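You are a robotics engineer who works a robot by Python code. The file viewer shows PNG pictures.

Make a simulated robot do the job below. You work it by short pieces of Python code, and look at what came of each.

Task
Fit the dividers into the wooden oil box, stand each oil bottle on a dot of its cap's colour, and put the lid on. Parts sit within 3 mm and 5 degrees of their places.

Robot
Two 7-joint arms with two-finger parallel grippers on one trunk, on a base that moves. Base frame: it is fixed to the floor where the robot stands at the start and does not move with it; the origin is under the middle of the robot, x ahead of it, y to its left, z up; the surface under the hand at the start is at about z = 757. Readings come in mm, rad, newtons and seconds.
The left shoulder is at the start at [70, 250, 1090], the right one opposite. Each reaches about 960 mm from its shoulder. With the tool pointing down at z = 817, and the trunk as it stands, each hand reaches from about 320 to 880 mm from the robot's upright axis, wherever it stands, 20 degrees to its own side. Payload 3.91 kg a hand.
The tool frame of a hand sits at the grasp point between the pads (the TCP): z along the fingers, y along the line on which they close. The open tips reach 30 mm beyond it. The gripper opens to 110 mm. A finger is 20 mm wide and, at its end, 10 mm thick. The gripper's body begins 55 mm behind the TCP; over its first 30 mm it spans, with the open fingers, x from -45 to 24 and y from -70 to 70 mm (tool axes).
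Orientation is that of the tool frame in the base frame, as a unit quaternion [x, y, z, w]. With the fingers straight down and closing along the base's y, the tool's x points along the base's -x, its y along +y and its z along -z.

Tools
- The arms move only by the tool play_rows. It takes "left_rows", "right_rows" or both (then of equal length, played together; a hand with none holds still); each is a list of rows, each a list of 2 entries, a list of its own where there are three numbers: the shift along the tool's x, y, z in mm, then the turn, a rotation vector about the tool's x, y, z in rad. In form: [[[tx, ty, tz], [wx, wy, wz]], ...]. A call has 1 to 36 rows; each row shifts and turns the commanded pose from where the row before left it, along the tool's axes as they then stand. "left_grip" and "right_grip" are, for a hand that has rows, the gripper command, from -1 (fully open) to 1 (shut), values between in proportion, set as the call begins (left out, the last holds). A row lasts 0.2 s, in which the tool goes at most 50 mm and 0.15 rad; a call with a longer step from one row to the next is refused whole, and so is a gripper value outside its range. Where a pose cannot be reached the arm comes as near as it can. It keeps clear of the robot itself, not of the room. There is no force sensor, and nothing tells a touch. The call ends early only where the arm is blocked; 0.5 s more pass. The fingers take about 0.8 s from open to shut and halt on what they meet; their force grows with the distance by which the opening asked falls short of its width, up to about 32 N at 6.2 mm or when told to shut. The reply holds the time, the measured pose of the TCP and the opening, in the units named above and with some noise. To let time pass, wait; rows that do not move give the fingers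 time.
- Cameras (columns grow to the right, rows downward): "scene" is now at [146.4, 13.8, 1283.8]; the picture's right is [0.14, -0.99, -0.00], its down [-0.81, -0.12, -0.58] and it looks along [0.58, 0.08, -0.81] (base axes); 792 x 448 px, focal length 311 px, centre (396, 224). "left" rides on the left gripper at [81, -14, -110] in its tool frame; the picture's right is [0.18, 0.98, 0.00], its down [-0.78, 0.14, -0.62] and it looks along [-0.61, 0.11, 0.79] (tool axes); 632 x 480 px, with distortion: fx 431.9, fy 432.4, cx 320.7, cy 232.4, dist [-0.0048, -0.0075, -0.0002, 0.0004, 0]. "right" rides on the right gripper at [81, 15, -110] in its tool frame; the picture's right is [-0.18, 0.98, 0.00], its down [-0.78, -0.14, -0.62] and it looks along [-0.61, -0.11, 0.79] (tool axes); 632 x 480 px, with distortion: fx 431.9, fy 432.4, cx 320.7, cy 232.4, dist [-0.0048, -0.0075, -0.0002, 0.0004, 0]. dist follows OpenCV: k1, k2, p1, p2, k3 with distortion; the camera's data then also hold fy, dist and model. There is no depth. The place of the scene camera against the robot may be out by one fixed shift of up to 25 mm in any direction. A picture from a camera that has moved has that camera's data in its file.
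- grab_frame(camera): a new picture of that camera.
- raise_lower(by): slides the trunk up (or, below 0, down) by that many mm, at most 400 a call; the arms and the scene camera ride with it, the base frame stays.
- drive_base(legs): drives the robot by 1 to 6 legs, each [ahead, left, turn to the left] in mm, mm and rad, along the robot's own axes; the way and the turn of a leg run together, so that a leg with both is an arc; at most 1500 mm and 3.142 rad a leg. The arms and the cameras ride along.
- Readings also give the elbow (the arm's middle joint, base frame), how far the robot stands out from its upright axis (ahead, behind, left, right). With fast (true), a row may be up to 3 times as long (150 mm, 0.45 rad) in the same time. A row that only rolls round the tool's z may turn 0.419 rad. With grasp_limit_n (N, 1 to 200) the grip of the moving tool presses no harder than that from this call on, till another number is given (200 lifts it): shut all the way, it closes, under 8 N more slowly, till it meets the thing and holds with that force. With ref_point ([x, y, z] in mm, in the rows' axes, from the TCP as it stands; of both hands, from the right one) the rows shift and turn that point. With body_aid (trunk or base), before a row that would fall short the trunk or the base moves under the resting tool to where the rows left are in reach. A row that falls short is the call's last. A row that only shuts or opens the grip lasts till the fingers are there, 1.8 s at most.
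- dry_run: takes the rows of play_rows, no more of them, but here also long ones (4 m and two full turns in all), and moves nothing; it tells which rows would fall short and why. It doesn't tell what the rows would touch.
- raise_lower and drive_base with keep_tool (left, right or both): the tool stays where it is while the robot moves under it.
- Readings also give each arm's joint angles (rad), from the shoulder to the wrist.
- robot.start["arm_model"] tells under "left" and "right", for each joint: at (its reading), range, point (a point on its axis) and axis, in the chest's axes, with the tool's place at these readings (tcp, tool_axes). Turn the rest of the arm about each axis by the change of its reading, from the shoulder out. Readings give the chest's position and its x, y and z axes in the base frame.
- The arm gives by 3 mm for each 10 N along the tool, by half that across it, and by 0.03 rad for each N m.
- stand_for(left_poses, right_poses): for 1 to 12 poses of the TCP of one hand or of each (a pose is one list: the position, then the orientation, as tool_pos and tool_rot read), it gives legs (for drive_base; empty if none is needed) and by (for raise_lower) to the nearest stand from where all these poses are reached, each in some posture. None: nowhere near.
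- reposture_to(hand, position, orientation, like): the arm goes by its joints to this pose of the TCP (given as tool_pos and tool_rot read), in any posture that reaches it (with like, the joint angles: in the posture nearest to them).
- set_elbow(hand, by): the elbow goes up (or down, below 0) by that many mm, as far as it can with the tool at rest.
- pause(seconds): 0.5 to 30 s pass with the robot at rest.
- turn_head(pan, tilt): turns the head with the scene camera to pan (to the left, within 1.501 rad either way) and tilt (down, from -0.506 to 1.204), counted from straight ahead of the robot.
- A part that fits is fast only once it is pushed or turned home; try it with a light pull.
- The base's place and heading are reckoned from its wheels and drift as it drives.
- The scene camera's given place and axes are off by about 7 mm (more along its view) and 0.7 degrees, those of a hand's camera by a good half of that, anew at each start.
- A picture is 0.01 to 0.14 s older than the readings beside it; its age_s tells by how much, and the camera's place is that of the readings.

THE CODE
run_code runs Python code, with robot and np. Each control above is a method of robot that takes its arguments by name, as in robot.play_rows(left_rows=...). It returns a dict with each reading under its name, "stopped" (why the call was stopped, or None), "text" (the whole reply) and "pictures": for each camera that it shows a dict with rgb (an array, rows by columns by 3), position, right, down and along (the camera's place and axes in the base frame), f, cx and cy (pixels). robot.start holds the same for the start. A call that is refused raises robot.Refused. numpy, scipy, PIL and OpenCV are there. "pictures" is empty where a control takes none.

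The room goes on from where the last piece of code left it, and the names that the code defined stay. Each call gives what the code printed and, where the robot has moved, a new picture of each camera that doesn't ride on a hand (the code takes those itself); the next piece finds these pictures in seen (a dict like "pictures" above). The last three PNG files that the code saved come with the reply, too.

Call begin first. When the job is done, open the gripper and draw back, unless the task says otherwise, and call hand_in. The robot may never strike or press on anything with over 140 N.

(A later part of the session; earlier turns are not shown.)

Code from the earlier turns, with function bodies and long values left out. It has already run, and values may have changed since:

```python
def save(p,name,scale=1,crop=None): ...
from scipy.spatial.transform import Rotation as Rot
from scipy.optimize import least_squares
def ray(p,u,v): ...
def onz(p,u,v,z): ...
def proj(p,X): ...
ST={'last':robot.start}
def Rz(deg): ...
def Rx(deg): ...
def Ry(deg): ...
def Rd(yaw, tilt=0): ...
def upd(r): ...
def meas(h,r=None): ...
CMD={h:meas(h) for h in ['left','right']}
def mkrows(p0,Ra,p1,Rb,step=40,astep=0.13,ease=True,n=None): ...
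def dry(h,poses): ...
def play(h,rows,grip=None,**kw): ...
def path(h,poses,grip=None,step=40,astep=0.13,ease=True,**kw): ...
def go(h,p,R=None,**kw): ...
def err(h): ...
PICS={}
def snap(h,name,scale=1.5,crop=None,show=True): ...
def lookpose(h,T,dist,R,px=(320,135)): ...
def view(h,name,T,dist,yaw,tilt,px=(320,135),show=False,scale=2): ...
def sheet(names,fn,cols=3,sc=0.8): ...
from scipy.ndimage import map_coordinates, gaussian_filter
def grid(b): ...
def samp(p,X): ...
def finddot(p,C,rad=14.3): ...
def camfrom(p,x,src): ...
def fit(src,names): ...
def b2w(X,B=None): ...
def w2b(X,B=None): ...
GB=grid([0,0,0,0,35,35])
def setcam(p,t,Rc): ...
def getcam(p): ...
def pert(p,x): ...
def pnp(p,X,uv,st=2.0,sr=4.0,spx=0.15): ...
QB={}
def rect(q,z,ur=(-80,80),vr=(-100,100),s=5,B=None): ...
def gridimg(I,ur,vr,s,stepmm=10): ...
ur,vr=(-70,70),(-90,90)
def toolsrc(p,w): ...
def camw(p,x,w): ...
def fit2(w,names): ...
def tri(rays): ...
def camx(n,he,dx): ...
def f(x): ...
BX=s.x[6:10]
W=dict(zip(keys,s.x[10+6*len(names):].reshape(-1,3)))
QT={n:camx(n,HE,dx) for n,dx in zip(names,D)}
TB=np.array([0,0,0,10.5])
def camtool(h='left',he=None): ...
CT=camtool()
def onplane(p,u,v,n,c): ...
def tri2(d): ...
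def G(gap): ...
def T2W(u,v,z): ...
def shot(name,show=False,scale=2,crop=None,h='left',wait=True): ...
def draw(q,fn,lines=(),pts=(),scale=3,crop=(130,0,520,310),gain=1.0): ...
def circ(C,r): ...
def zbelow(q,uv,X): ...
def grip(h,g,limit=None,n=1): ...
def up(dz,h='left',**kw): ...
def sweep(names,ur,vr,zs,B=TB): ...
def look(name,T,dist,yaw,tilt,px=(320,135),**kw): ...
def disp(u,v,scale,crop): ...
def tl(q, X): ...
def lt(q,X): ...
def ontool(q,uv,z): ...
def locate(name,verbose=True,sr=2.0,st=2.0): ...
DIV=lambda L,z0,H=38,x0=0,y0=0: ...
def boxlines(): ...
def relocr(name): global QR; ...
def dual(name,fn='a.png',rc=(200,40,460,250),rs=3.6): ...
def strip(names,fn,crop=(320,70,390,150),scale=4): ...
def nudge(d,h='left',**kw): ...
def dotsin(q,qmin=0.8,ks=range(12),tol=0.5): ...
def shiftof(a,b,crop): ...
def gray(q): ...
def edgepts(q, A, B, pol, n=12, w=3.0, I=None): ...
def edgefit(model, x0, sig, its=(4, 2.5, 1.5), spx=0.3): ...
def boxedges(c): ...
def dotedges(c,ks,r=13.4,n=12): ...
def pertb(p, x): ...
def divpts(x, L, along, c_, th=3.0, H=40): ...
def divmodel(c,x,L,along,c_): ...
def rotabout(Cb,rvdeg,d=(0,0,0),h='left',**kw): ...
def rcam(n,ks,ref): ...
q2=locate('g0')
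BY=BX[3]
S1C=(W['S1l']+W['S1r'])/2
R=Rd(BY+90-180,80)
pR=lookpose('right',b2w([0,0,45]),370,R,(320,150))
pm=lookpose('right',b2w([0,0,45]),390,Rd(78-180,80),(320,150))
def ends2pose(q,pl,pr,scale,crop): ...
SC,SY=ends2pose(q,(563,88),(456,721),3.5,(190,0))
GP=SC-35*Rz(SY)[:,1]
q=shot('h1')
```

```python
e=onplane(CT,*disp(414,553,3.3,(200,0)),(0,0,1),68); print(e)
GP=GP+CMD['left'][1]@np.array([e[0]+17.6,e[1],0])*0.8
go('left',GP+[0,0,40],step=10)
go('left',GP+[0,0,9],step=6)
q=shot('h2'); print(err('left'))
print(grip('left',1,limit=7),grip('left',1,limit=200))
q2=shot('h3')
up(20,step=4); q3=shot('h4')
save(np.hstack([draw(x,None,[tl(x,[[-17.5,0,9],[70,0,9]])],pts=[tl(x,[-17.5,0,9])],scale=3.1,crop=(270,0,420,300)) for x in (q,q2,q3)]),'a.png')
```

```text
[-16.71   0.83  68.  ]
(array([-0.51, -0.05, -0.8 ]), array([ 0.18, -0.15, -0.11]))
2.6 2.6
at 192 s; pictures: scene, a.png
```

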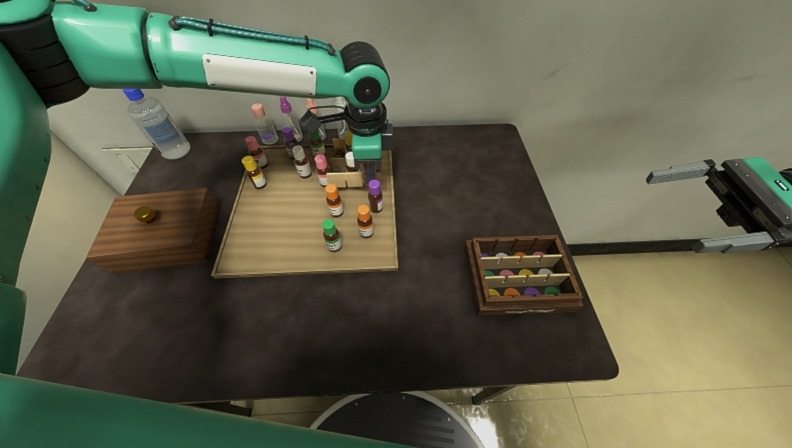

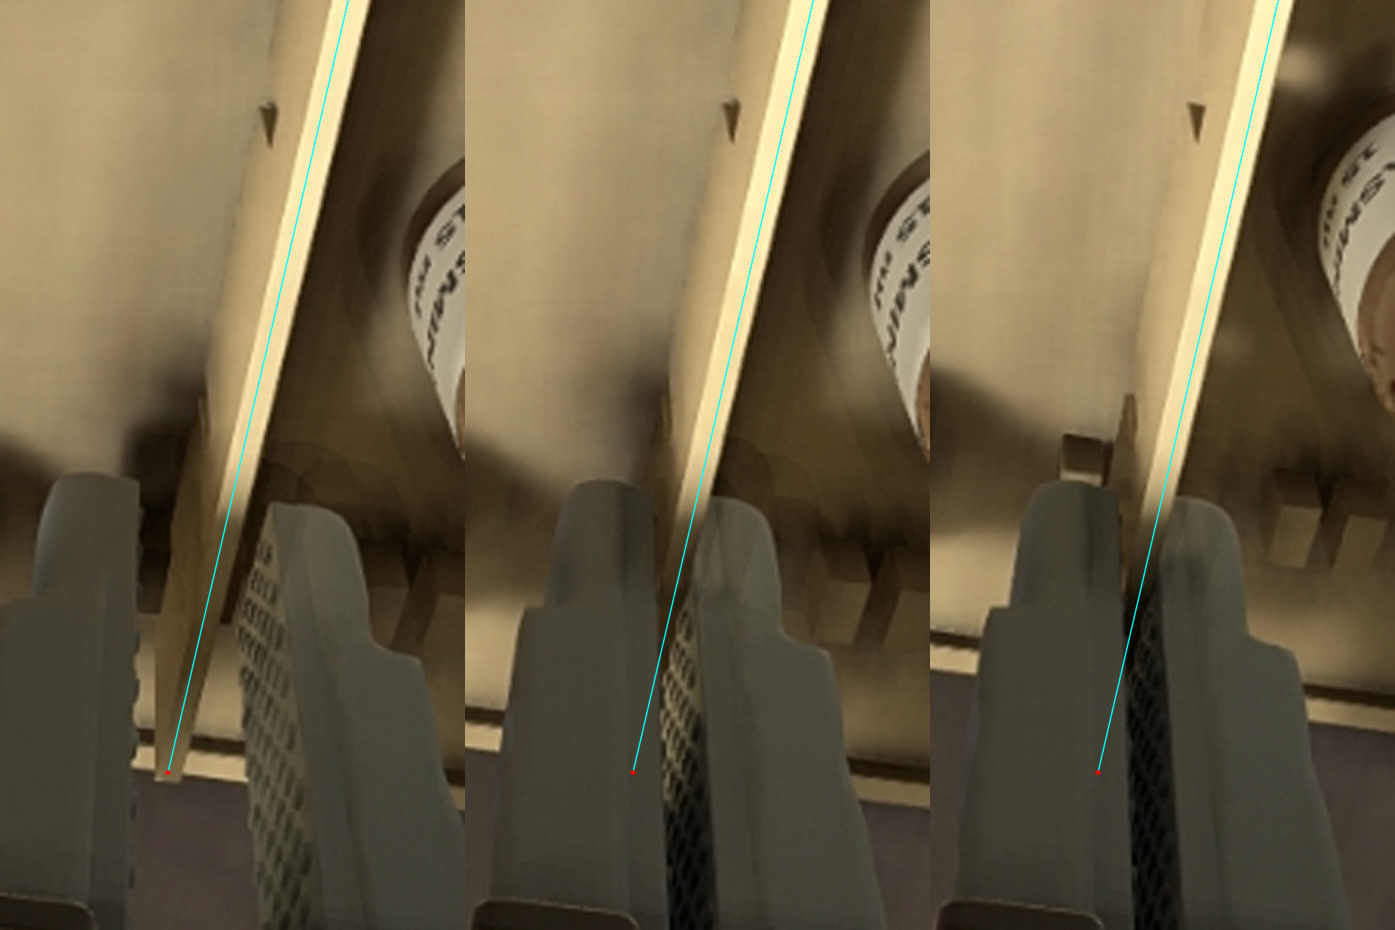

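```python
up(100,step=20)
tgt=[(b2w([35,35,170]),Rd(BY)),(b2w([35,35,97]),Rd(BY))]
print(dry('left',tgt+[(b2w([35,35,48]),Rd(BY)),(b2w([35,-35,48]),Rd(BY))]))
go('left',*tgt[0],step=25,astep=0.1)
go('left',*tgt[1],step=15)
q=shot('h5'); r_=shot('h5r',h='right',wait=False)
print(err('left'),ST['last']['left_finger_gap'])
draw(q,'a.png',scale=3,crop=(150,0,550,300)); draw(r_,'b.png',scale=6,crop=(230,40,430,240),gain=1.3)
```

```text
every row is in reach
(array([-1.05, -0.16, -0.84]), array([ 0.03, -0.34, -0.12])) 2.6
at 200 s; pictures: scene, a.png, b.png
```

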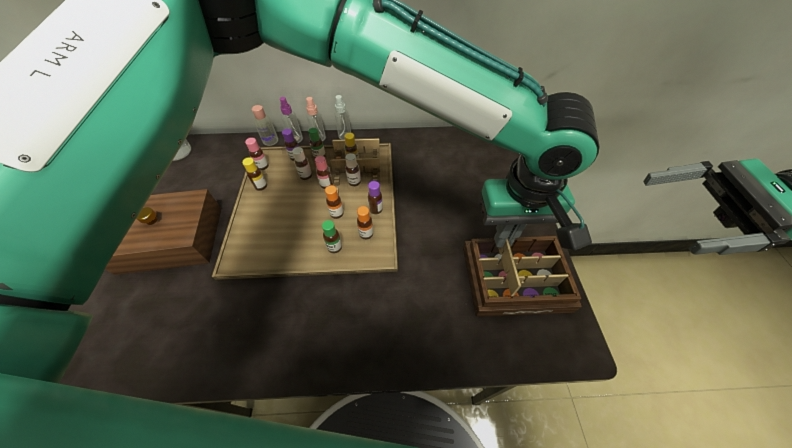

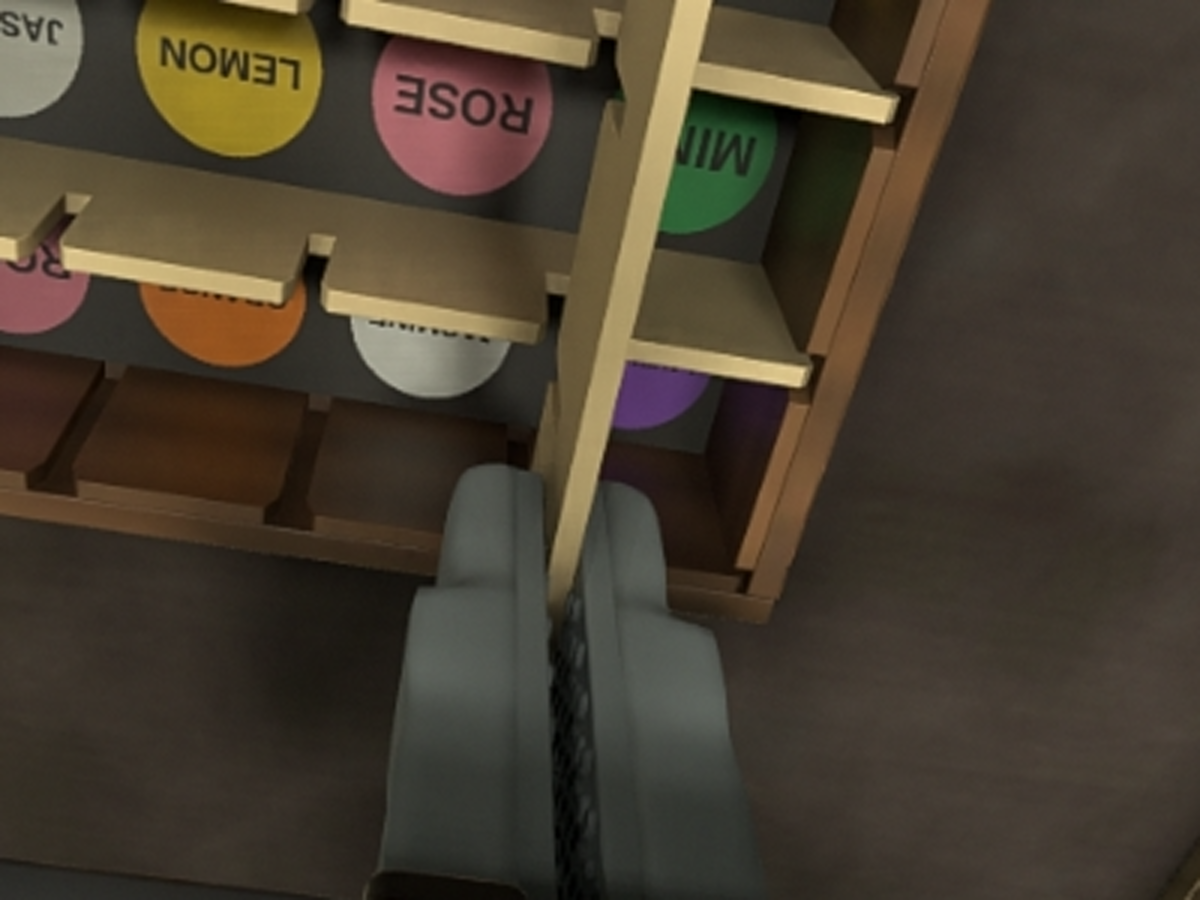

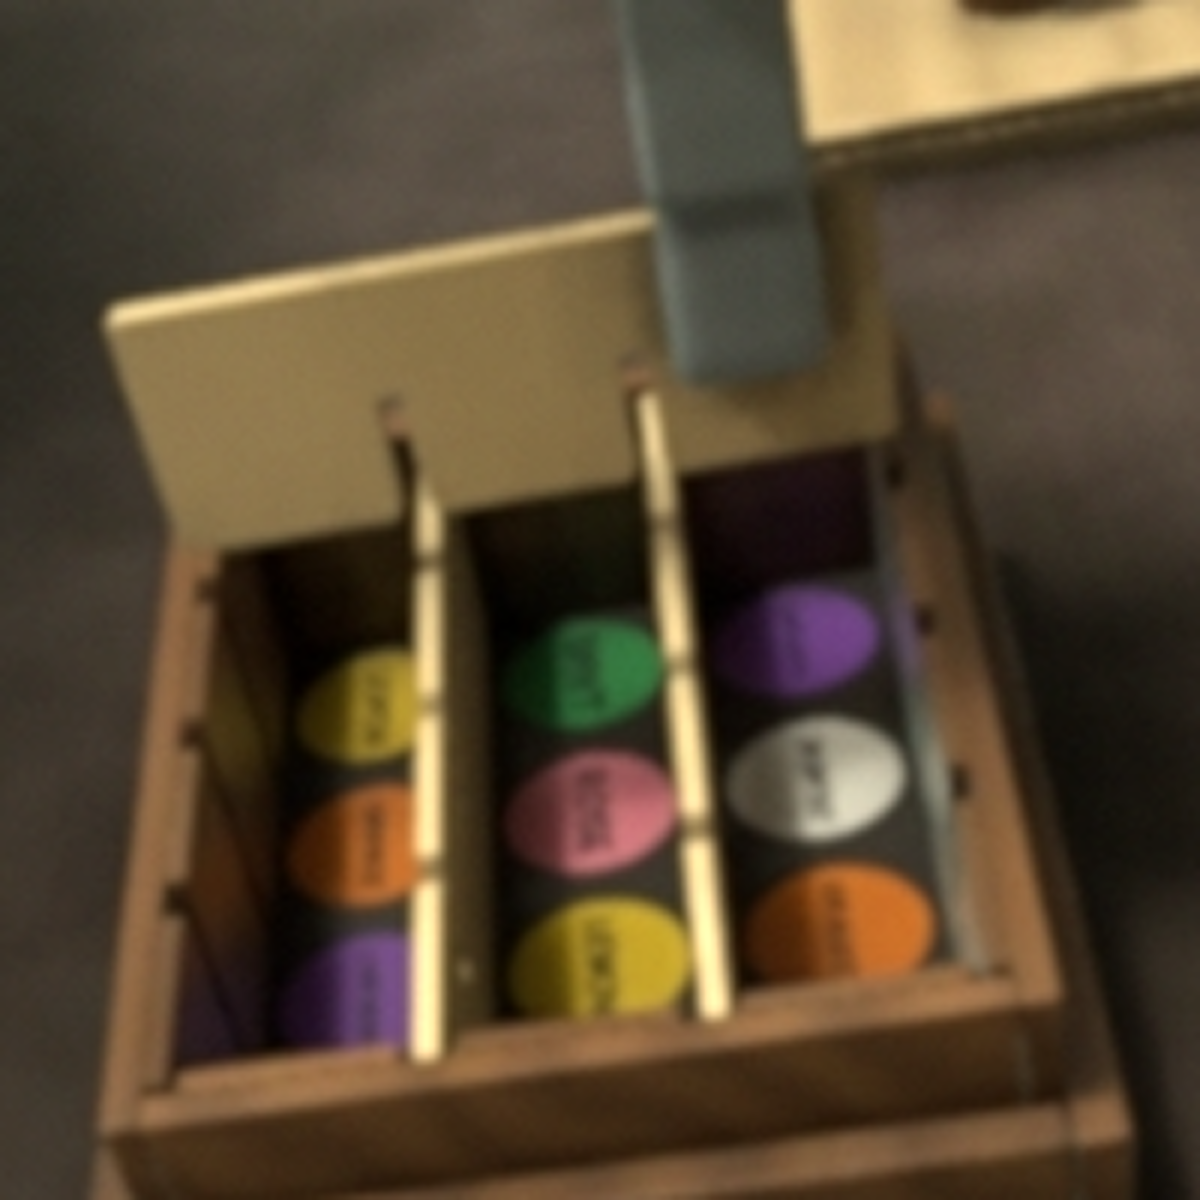

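```python
OCC=[([-64,-82,-7],[-51,82,40]),([51,-82,-7],[64,82,40]),([-64,-82,-7],[64,-68.5,40]),([-64,68.5,-7],[64,82,40]),([16,-71,0],[19,71,40]),([-19,-71,0],[-16,71,40])]
def hit(o,X,lo,hi,m):
    lo=np.array(lo)-m; hi=np.array(hi)+m; d=X-o; d=np.where(abs(d)<1e-9,1e-9,d)
    t1=(lo-o)/d; t2=(hi-o)/d; a=np.minimum(t1,t2).max(1); c=np.maximum(t1,t2).min(1)
    return (a<c)&(a<0.995)&(c>0)
def visible(q,Xw,T=None,gap=None,held=(),m=1.5):
    o=np.array(q['position']); ok=np.ones(len(Xw),bool)
    for lo,hi in OCC: ok&=~hit(w2b(o),w2b(Xw),lo,hi,m)
    if T is not None:
        t,R=T; ot=(o-t)@R; Xt=(Xw-t)@R; g=gap/2
        for lo,hi in [([-11,g,-60],[11,g+15,1]),([-11,-g-15,-60],[11,-g,1]),([-11,g,0],[11,g+10,30]),([-11,-g-10,0],[11,-g,30]),([-25,-80,-100],[24,80,-52])]+list(held): ok&=~hit(ot,Xt,lo,hi,m)
    uv=proj(q,Xw); ok&=(uv[:,0]>5)&(uv[:,0]<626)&(uv[:,1]>5)&(uv[:,1]<270+uv[:,0]*0.1)
    return ok
def dotsegs(q,T=None,gap=None,held=(),n=24,r=13.4):
    th=np.linspace(0,2*np.pi,n,endpoint=False); E=np.stack([np.cos(th),np.sin(th),0*th],1); S=[]
    for k in range(12):
        ok=visible(q,b2w(GB[k]+r*E),T,gap,held)
        S+=[(k,e) for e in E[ok]]
    return S
def segmodel(c,S,r):
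    return [(c,b2w(GB[k]+r*e-0.6*np.array([-e[1],e[0],0])),b2w(GB[k]+r*e+0.6*np.array([-e[1],e[0],0])),b2w(GB[k]),2) for k,e in S]
def fitdots(c0,S,sig,its=(4,2,1.5),r0=13.4,extra=None):
    I=gaussian_filter(c0['rgb'].astype(float).max(-1),0.5); x=np.zeros(7)
    K=np.array([GB[k] for k,e in S]); E=np.array([e for k,e in S]); Tn=np.stack([-E[:,1],E[:,0],0*E[:,0]],1)
    for w in its:
        c=pertb(c0,x); X=K+(r0+x[6])*E; uv=proj(c,b2w(X)); t=proj(c,b2w(X+0.1*Tn))-uv; t/=np.linalg.norm(t,axis=1)[:,None]
        nr=np.stack([-t[:,1],t[:,0]],1); nr*=np.sign(((proj(c,b2w(K))-uv)*nr).sum(1))[:,None]
        d=np.arange(-w-1,w+1.01,0.1); Pp=uv[:,None]+d[None,:,None]*nr[:,None]
        pr=map_coordinates(I,[Pp[...,1],Pp[...,0]],order=1,mode='nearest'); g=gaussian_filter(pr,(0,5),order=(0,1),mode='nearest')[:,10:-10]
        i=g.argmax(1); ok=(g.max(1)>0.4)&(i>0)&(i<g.shape[1]-1); obs=uv+d[10:-10][i][:,None]*nr
        f=lambda x:np.r_[x/np.array(sig),((proj(pertb(c0,x),b2w(K+(r0+x[6])*E))-obs)*nr).sum(1)[ok]/0.25]
        s=least_squares(f,x,loss='cauchy' if w<3 else 'soft_l1',f_scale=1.5); x=s.x
    return pertb(c0,x),x,int(ok.sum()),float(np.median(abs(s.fun[7:]))*0.25)
def loc2(name,held=(),verbose=True):
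    q=QT[name]; S=dotsegs(q,q['T'],ST['last']['left_finger_gap'],held)
    if len(S)<8: print('few',len(S)); return None
    q2,x,n,med=fitdots(q,S,[2,2,1.0,1.2,1.2,2.5,0.15])
    t,Rc=getcam(q2); ct,cR=getcam(CT); Rt=Rc@cR.T; tt=t-Rt@ct; q2['T']=(tt,Rt); QB[name]=q2
    if verbose: print(name,'n',n,'med %.2f'%med,'corr',x,'tcp',w2b(tt),'cmd',w2b(PICS[name]['cp']))
    return q2
HS=[([-19,-2,8],[89,2,50])]
q=loc2('h5',HS); print(w2b(tl(q,DIV(105.3,8.5,40,x0=34.7,y0=-0.1))))
def boxedges2(c):
    a,b_=58.8,76.3
    return [(c,b2w([-a,-70,40]),b2w([-a,20,40]),b2w([-50,0,40]),12),(c,b2w([-52,-b_,40]),b2w([52,-b_,40]),b2w([0,-70,40]),12),(c,b2w([a,-70,40]),b2w([a,20,40]),b2w([50,-30,40]),12)]
uv=np.array([(520,227),(762,188),(812,413),(497,459),(655,303),(658,351),(731,340),(724,293)]); uv=(uv+.5)/2-.5
X=b2w([[-58.7,76.2,40],[58.7,76.2,40],[58.7,-76.2,40],[-58.7,-76.2,40],GB[7],GB[6],GB[10],GB[11]])
c0,x,rms=pnp(QT['r2'],X,uv,st=8,sr=15,spx=0.5); print(x,rms)
def rcam2(n,c0,sig=(1,1,1,2,2,2,.3)):
    c0=setcam(PICS[n],*getcam(c0)); S=dotsegs(c0,n=12)
    def M(x):
        c=pertb(c0,x); L=boxedges2(c)
        for u in (-17.7,17.6):
            for (v0,v1) in [(-66,-41),(-29,-6)]:
                L+=[(c,b2w([u-1.5-x[6],v0,40]),b2w([u-1.5-x[6],v1,40]),b2w([u,v0,40]),5),(c,b2w([u+1.5+x[6],v0,40]),b2w([u+1.5+x[6],v1,40]),b2w([u,v0,40]),5)]
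        return L+segmodel(c,S,13.4+x[6])
    x,per=edgefit(M,np.zeros(7),list(sig),its=(2,1.5)); print('rcam',x,per[:11]); QB[n]=pertb(c0,x); return QB[n]
qr=rcam2('r2',c0,(3,3,3,8,8,8,.5)); qr=rcam2('h5r',qr)
def divmodel2(c,x,L,c_):
    F=divpts(x,L,'u',c_); g=x[3]; h=L/2+g; H=20+g; C=F(0,0,0)
    return [(c,F(-h,0,15),F(-h,0,-12),C,10),(c,F(h,0,0),F(h,0,-15),C,6),
            (c,F(-h+4,1.5,H),F(20,1.5,H),C,18),(c,F(-44,-1.5,-H),F(-24,-1.5,-H),C,6),(c,F(-11,-1.5,-H),F(11,-1.5,-H),C,6),(c,F(24,-1.5,-H),F(46,-1.5,-H),C,6)]
x,per=edgefit(lambda x:divmodel2(qr,x,105.3,w2b(q['T'][0])[1]),[0,68,0,0],[3,3,3,1],its=(2.5,2,1.5)); print(x,per)
F=divpts(x,105.3,'u',w2b(q['T'][0])[1])
draw(qr,'b.png',boxlines()+[[F(52.65,0,20),F(52.65,-1.5,-20),F(-52.65,-1.5,-20),F(-52.65,0,20),F(52.65,0,20)]],scale=6,crop=(230,40,430,240),gain=1.3)
```

```text
h5 n 86 med 0.10 corr [-1.56  0.3  -0.11  0.94  0.26 -0.53  0.2 ] tcp [33.03 35.24 96.55] cmd [35. 35. 97.]
[[-54.28  35.34  87.68]
 [-54.12  35.36  47.68]
 [ 51.18  35.12  48.13]
 [ 51.02  35.11  88.13]]
[-3.97  0.27  0.99 -6.5  -8.07 -1.17] 0.4168398955373633
rcam [-0.46  2.78 -2.78  7.98  0.03 -0.29  0.28] [0.18, 0.13, -0.03, 0.19, -0.11, 0.04, 0.01, -0.21, 0.36, -0.22, 0.43]
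rcam [-0.06 -0.07  0.02 -0.11  0.47  0.42  0.25] [0.23, 0.14, -0.03, 0.25, -0.07, 0.03, 0.03, -0.14, 0.39, -0.15, 0.43]
[-1.78 66.83  0.45  0.02] [0.1, 1.24, -0.06, -0.07, -0.07, -0.05]
at 200 s; pictures: b.png
```

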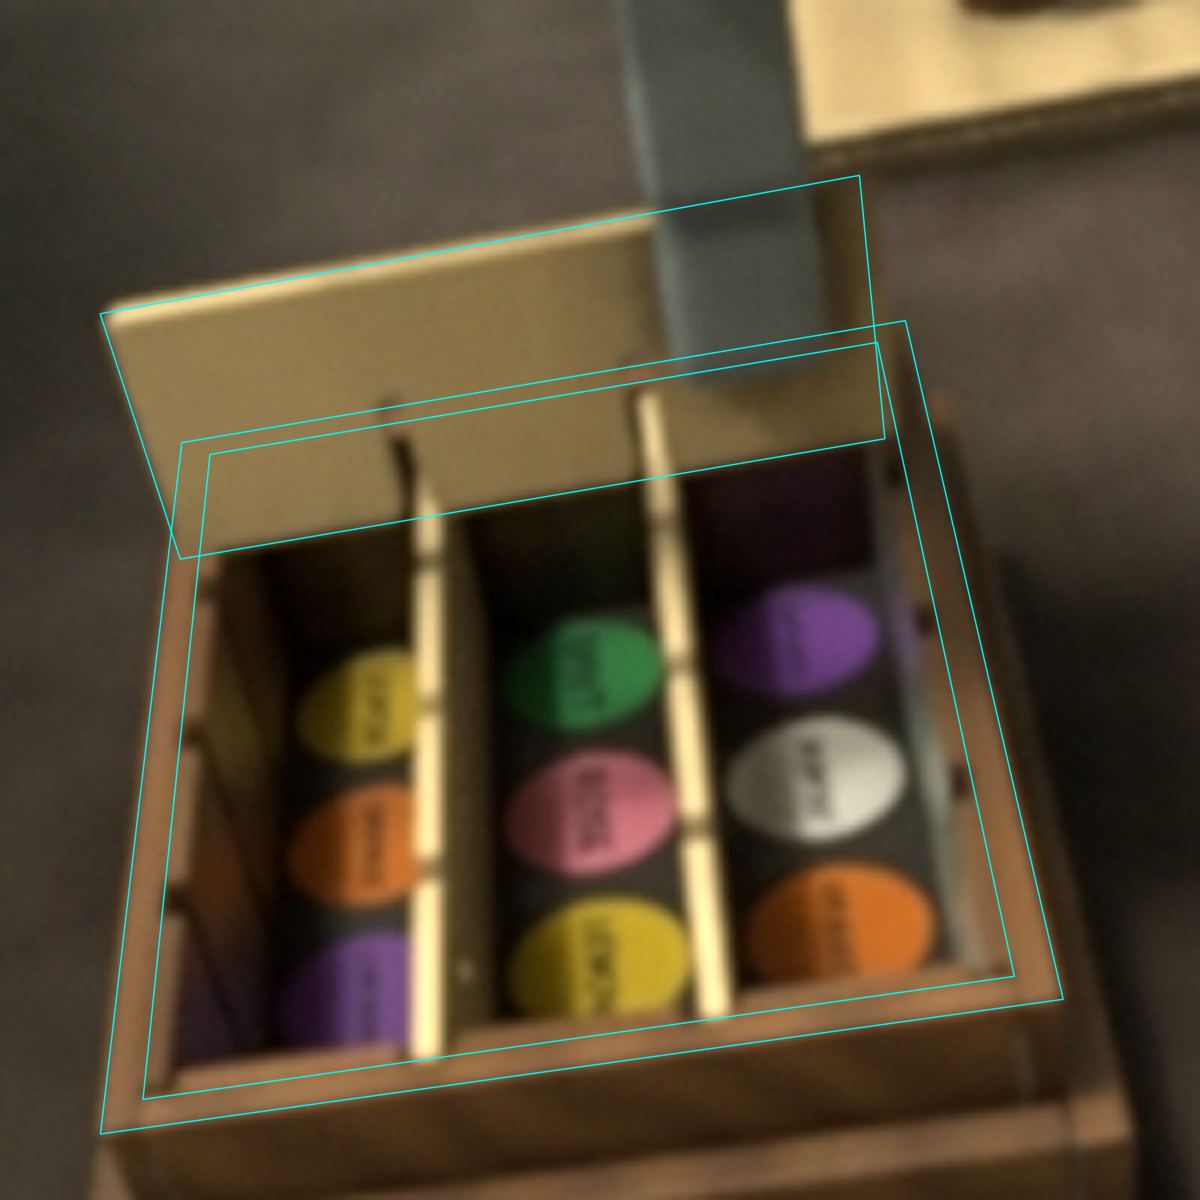

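```python
def servo(name,goal,held,dz=0,tol=0.25,n=3):
    for i in range(n):
        shot(name); q=loc2(name,held); e=np.array(goal)-w2b(q['T'][0])[:2]
        if abs(e).max()<tol: break
        if i<n-1: nudge([e[0]*0.9,e[1]*0.9,0],step=3)
    return q
nudge([1.5,-0.2,-4],step=3)
q=servo('h6',(34.55,35.05),HS)
shot('h6r',h='right',wait=False); qr=rcam2('h6r',qr)
x,per=edgefit(lambda x:divmodel2(qr,x,105.3,w2b(q['T'][0])[1]),[0,63,0,0],[3,3,3,1],its=(2.5,2,1.5)); print(x,per)
nudge([0,0,-7],step=1.5)
RC=(230,40,430,240)
dual('h7',rc=RC,rs=4.2); q=loc2('h7',HS); strip(['h4','h5','h6','h7'],'b.png',crop=(330,0,400,70))
```

```text
h6 n 84 med 0.09 corr [-1.72  0.09 -0.89  0.87  0.1  -0.5   0.2 ] tcp [34.78 35.21 92.62] cmd [36.5 34.8 93. ]
rcam [-0.04  0.1  -0.13 -0.04 -0.09  0.41  0.25] [0.2, 0.13, -0.03, 0.22, -0.05, 0.03, 0.02, -0.16, 0.41, -0.17, 0.44]
[ 0.01 62.88  0.51  0.07] [0.26, 0.95, -0.1, -0.11, -0.12, -0.09]
err (array([-1.66,  0.16,  0.86]), array([ 0.02, -0.23, -0.12])) gap 2.6
h7 n 79 med 0.09 corr [-1.4  -0.26 -0.14  0.52 -0.07 -0.36  0.2 ] tcp [34.29 35.04 86.47] cmd [36.5 34.8 86. ]
at 203 s; pictures: scene, a.png, b.png
```

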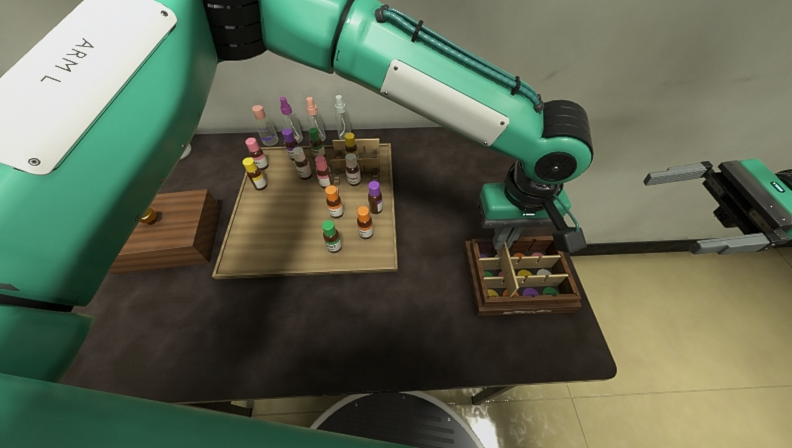

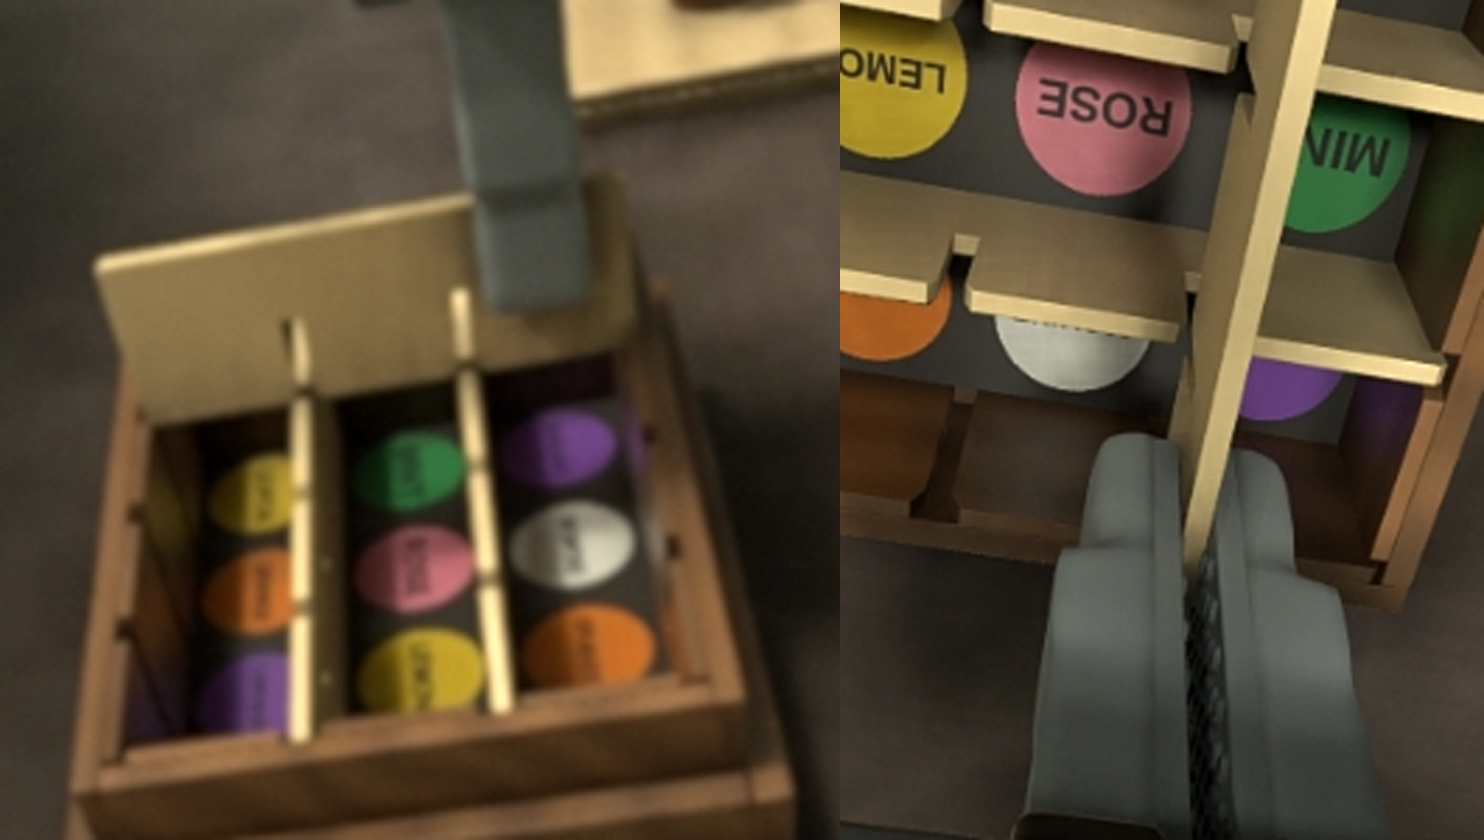

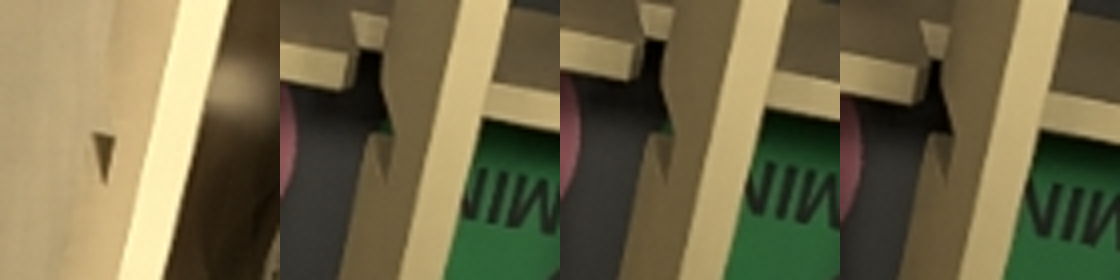

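```python
nudge([0.3,0,-14],step=2.5)
shot('h8'); q=loc2('h8',HS)
e=np.array([34.6,35.05])-w2b(q['T'][0])[:2]
nudge([e[0]*0.7,e[1]*0.7,-7],step=1.5)
dual('h9',rc=RC,rs=4.2); q=loc2('h9',HS); strip(['h4','h7','h8','h9'],'b.png',crop=(330,0,400,70))
```

```text
h8 n 80 med 0.08 corr [-2.16 -0.59  0.22  0.82 -0.07  7.68  0.2 ] tcp [33.66 35.1  72.73] cmd [36.8 34.8 72. ]
err (array([-0.21, -0.18, -0.94]), array([ 0.03, -0.34, -0.12])) gap 2.6
h9 n 79 med 0.10 corr [-3.13 -0.16 -0.74  0.29 -0.24 10.25  0.18] tcp [33.98 35.56 63.96] cmd [37.46 34.76 65.  ]
at 208 s; pictures: scene, a.png, b.png
```

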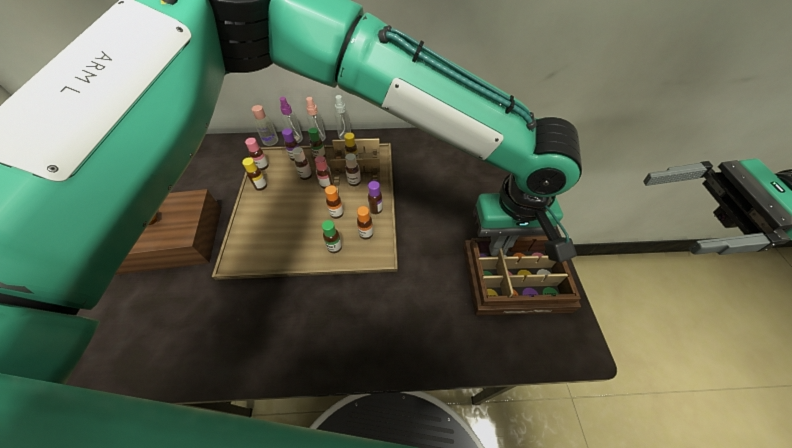

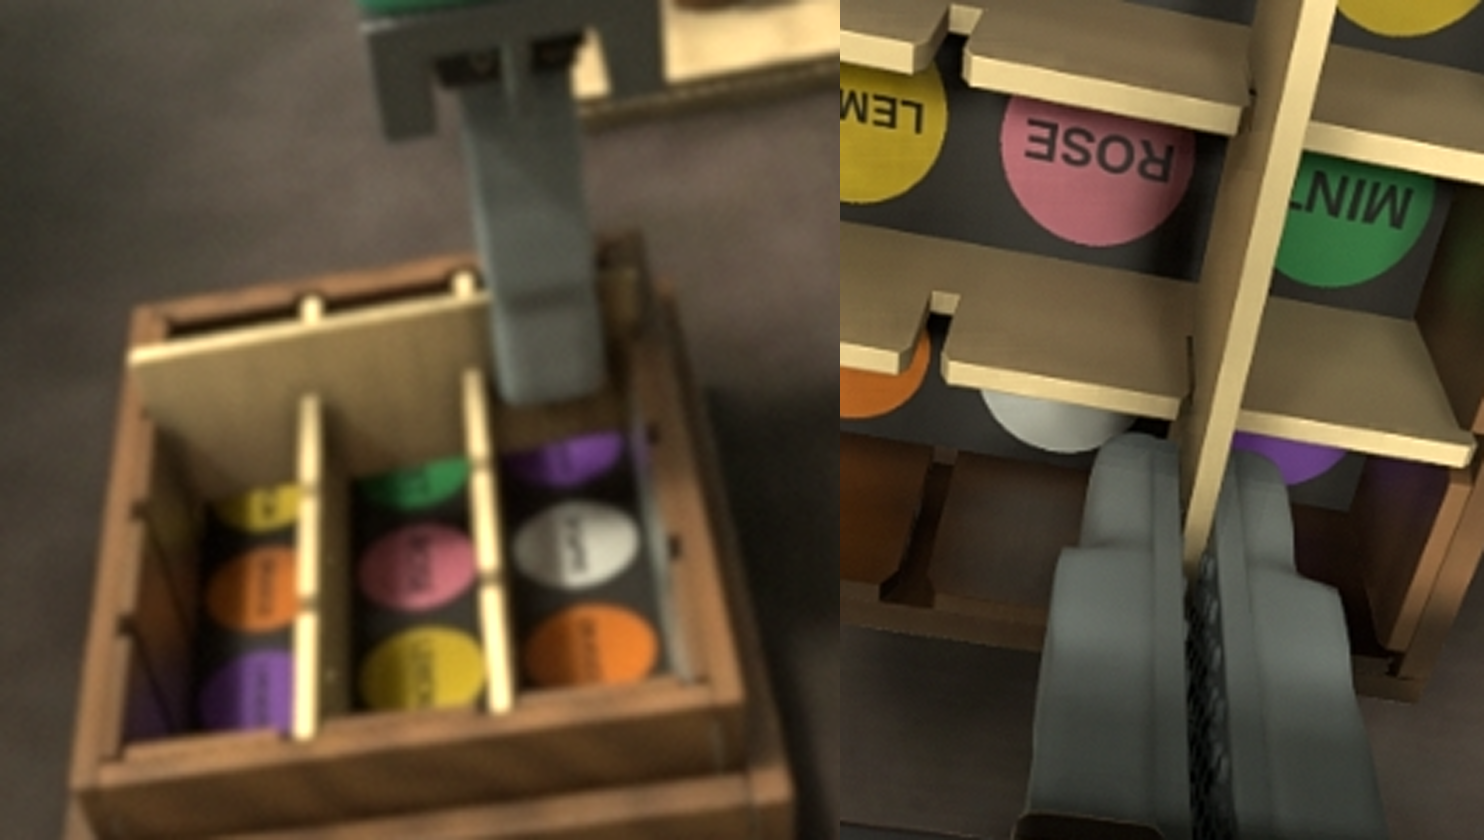

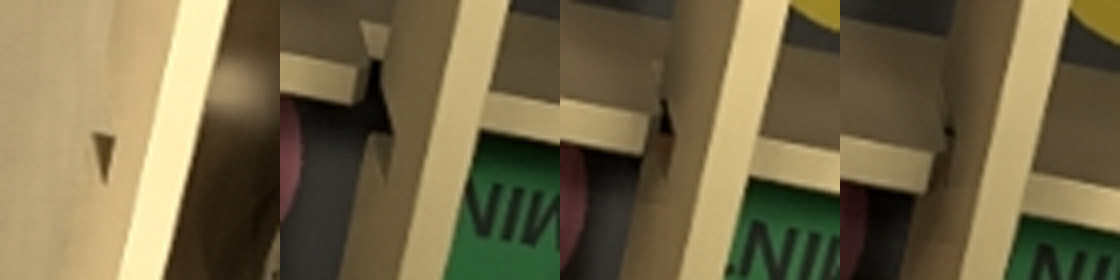

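```python
nudge([-0.6,-0.2,-13],step=2.5)
shot('h10'); q=loc2('h10',HS)
nudge([0,0,-3.5],step=1.5)
shot('h11'); q=loc2('h11',HS)
nudge([0,0,-1.5],step=1.5)
dual('h12',rc=RC,rs=4.2); q=loc2('h12',HS); strip(['h4','h9','h10','h11','h12'],'b.png',crop=(330,0,400,70))
```

```text
h10 n 73 med 0.10 corr [-1.56 -0.05 -0.75  1.13 -0.74  9.91  0.2 ] tcp [33.28 35.41 51.62] cmd [36.86 34.56 52.  ]
h11 n 67 med 0.10 corr [-2.33 -0.18  0.04  0.63 -0.39 10.2   0.17] tcp [33.62 35.47 48.69] cmd [36.86 34.56 48.5 ]
err (array([-1.36, -0.37,  1.76]), array([ 0.01, -0.11, -0.12])) gap 2.3
h12 n 67 med 0.09 corr [-2.27 -0.2   0.5   0.34 -0.63 10.    0.17] tcp [33.75 35.45 48.52] cmd [36.86 34.56 47.  ]
at 212 s; pictures: scene, a.png, b.png
```

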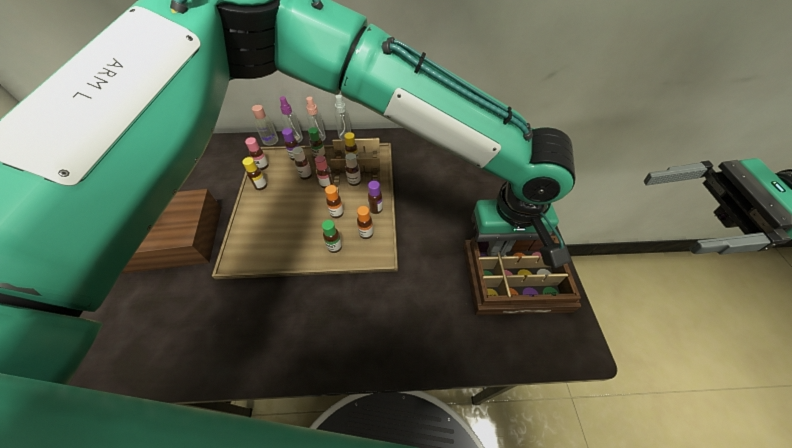

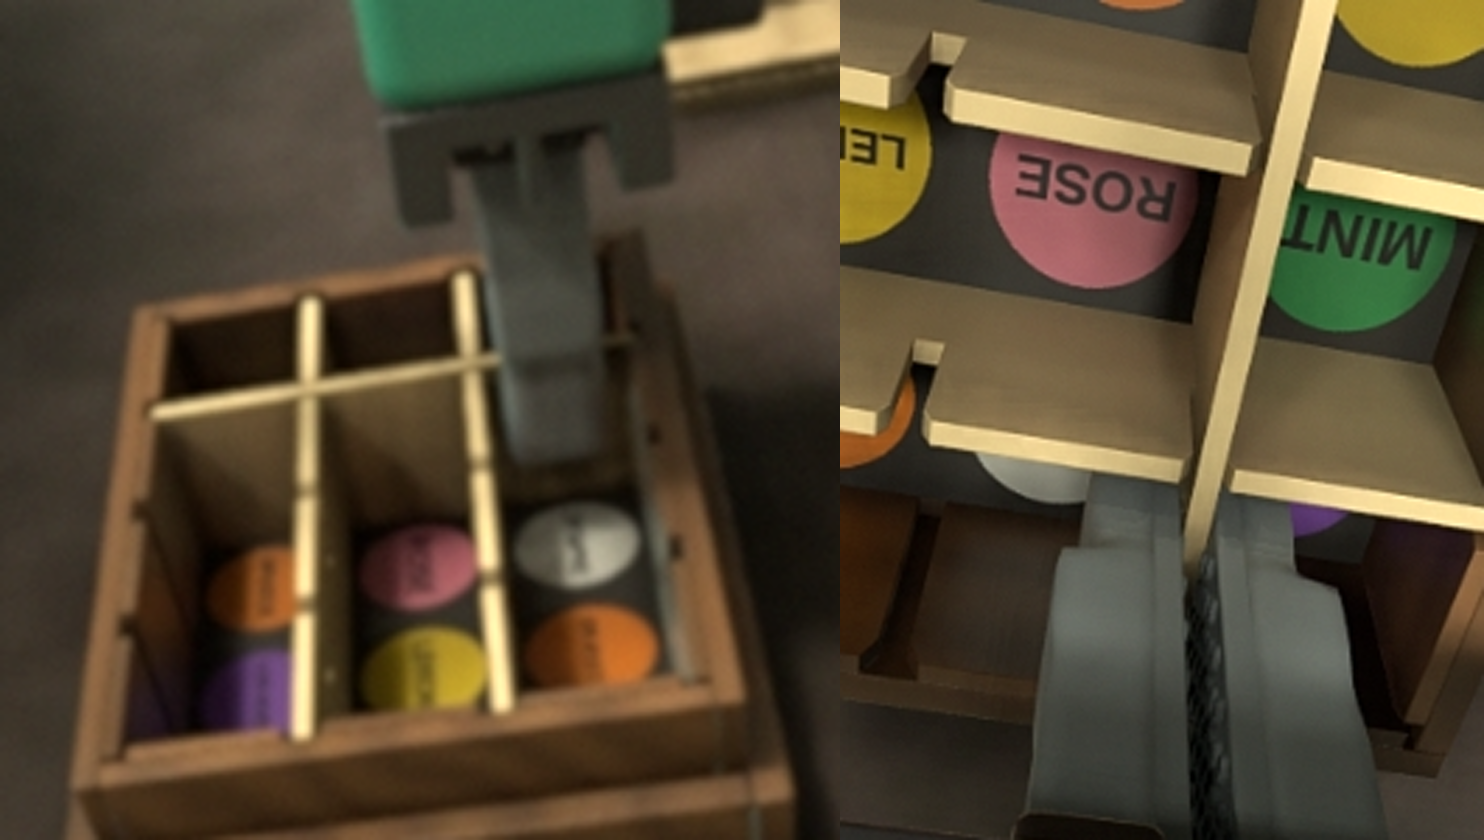

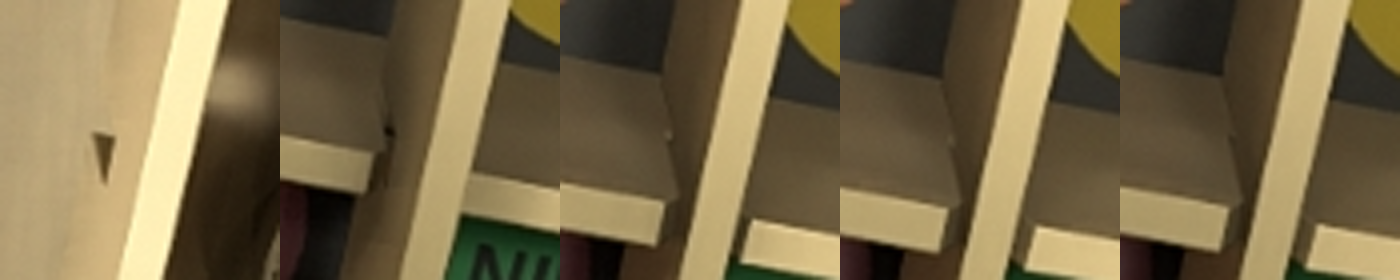

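```python
nudge([0,0,1.2],step=3)
print(grip('left',G(14)))
up(50,step=12); up(60)
OCC.append(([-53,33.5,0],[53,36.5,40]))
def updbox(name):
    global BX,BY
    q=QT[name]; S=dotsegs(q,q['T'],ST['last']['left_finger_gap'])
    q2,x,n,med=fitdots(q,S,[4,4,1.0,1.0,1.0,20,0.15],its=(7,4,2,1.5))
    t,Rc=getcam(q); t2,Rc2=getcam(q2); M=Rc@Rc2.T
    C=t+M@(BX[:3]-t2); dyaw=np.degrees(Rot.from_matrix(M).as_rotvec()[2])
    print('box n',n,'med %.2f'%med,'shift',C-BX[:3],'dyaw %.2f'%dyaw)
    BX=np.array([C[0],C[1],BX[2],BX[3]+dyaw]); BY=BX[3]; print(BX)
    return loc2(name,verbose=False)
grip('left',G(80))
q=look('i0',b2w([0,0,20]),270,10,22,px=(320,125))
q2=updbox('i0')
save(gridimg(rect(q2,40,ur,vr,6)*1.3,ur,vr,6),'a.png')
up(50)
SC=(W['S2l']+W['S2r'])/2; SC[2]=804.5
q=look('j0',SC,260,-79,18,px=(330,120))
draw(q,'b.png',scale=3.5,crop=(190,0,470,290))
```

```text
13.4
box n 222 med 0.10 shift [ 1.31  0.16 -0.31] dyaw -0.62
[ 422.16 -171.7   764.34    9.94]
at 223 s; pictures: scene, a.png, b.png
```

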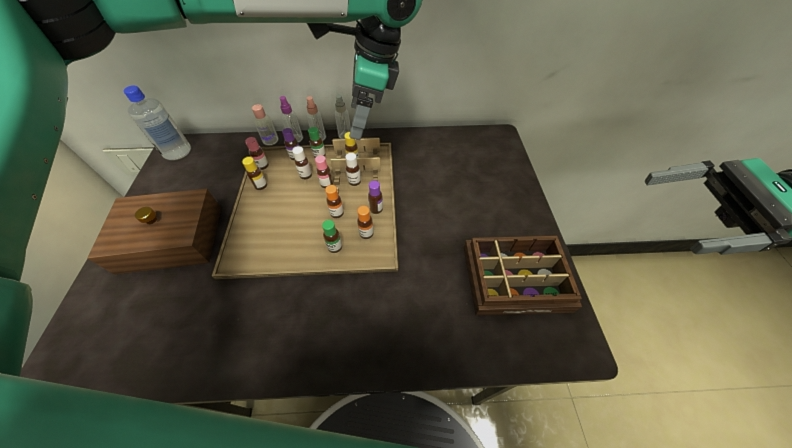

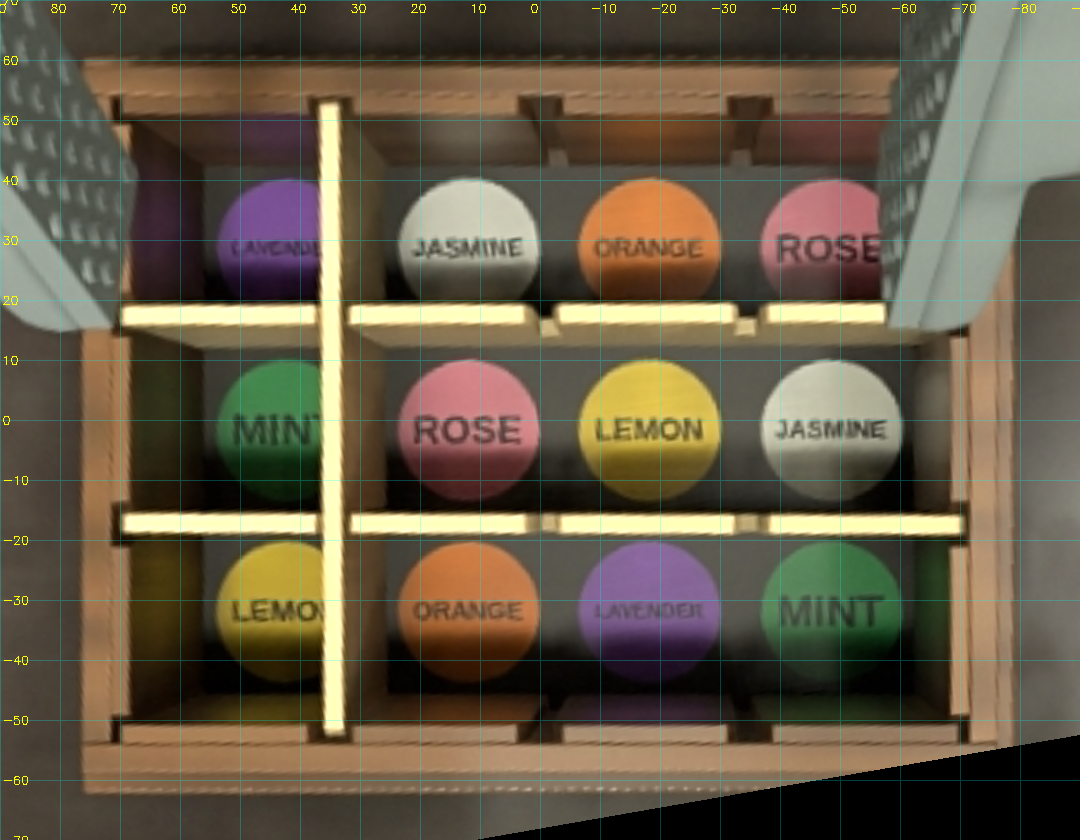

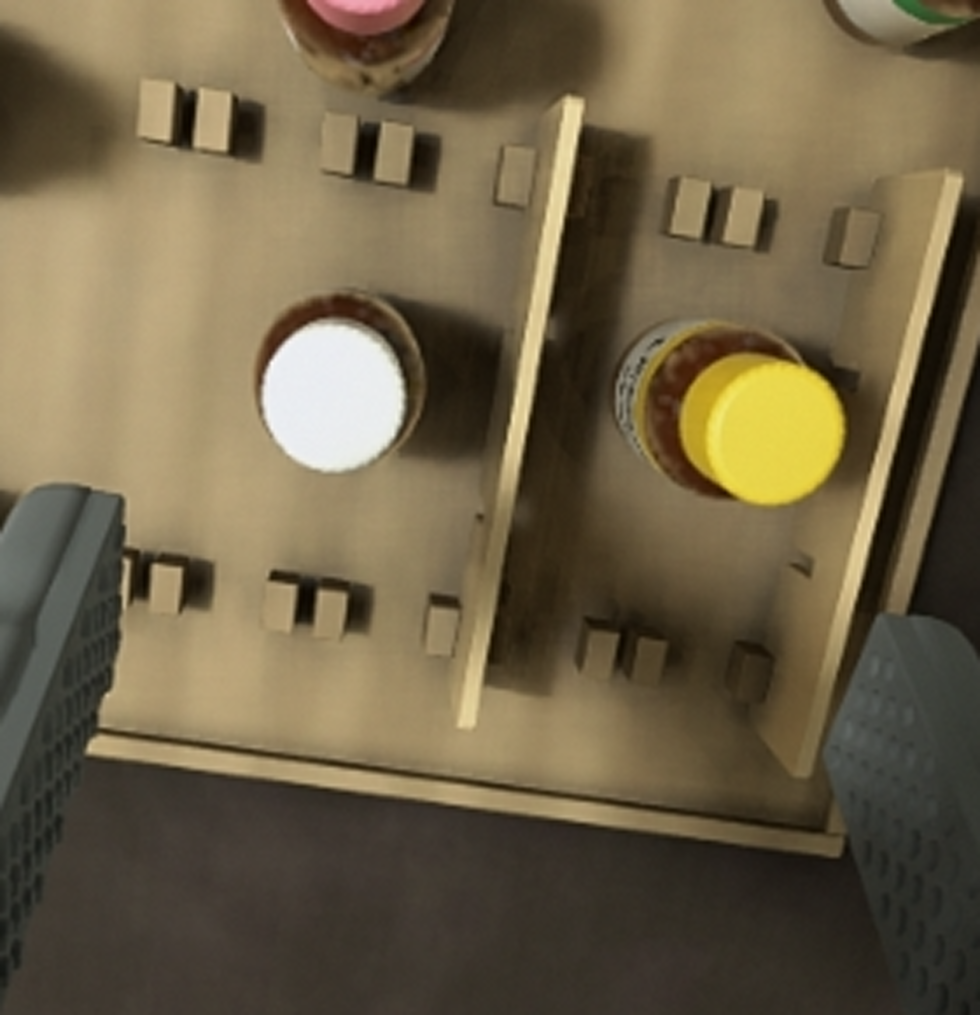

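```python
SC,SY=ends2pose(q,(574,97),(466,728),3.5,(190,0)); print(SC,SY)
S3C,S3Y=ends2pose(q,(953,172),(801,777),3.5,(190,0)); print(S3C,S3Y)
GP=SC-35*Rz(SY)[:,1]
path('left',[(GP+[0,0,100],Rd(SY-90))],grip=G(14))
go('left',GP+[0,0,68],step=15)
q=shot('j1'); print(err('left'),ST['last']['left_finger_gap'])
draw(q,'a.png',[tl(q,[[-17.5,0,68],[87.5,0,68]])],pts=[tl(q,[-17.5,0,68])],scale=3.3,crop=(200,0,450,300))
```

```text
len 105.56518665546928 ends [655.67  99.76 804.5 ] [656.81  -5.8  804.5 ]
[636.69 165.79 804.5 ] 11.117597431062324
len 105.34904182785208 ends [719.08  99.86 804.5 ] [720.27  -5.48 804.5 ]
[699.02 177.55 804.5 ] 11.144684579265878
(array([-0.53,  1.96,  1.7 ]), array([-0.15, -0.18,  0.08])) 13.4
at 226 s; pictures: scene, a.png
```

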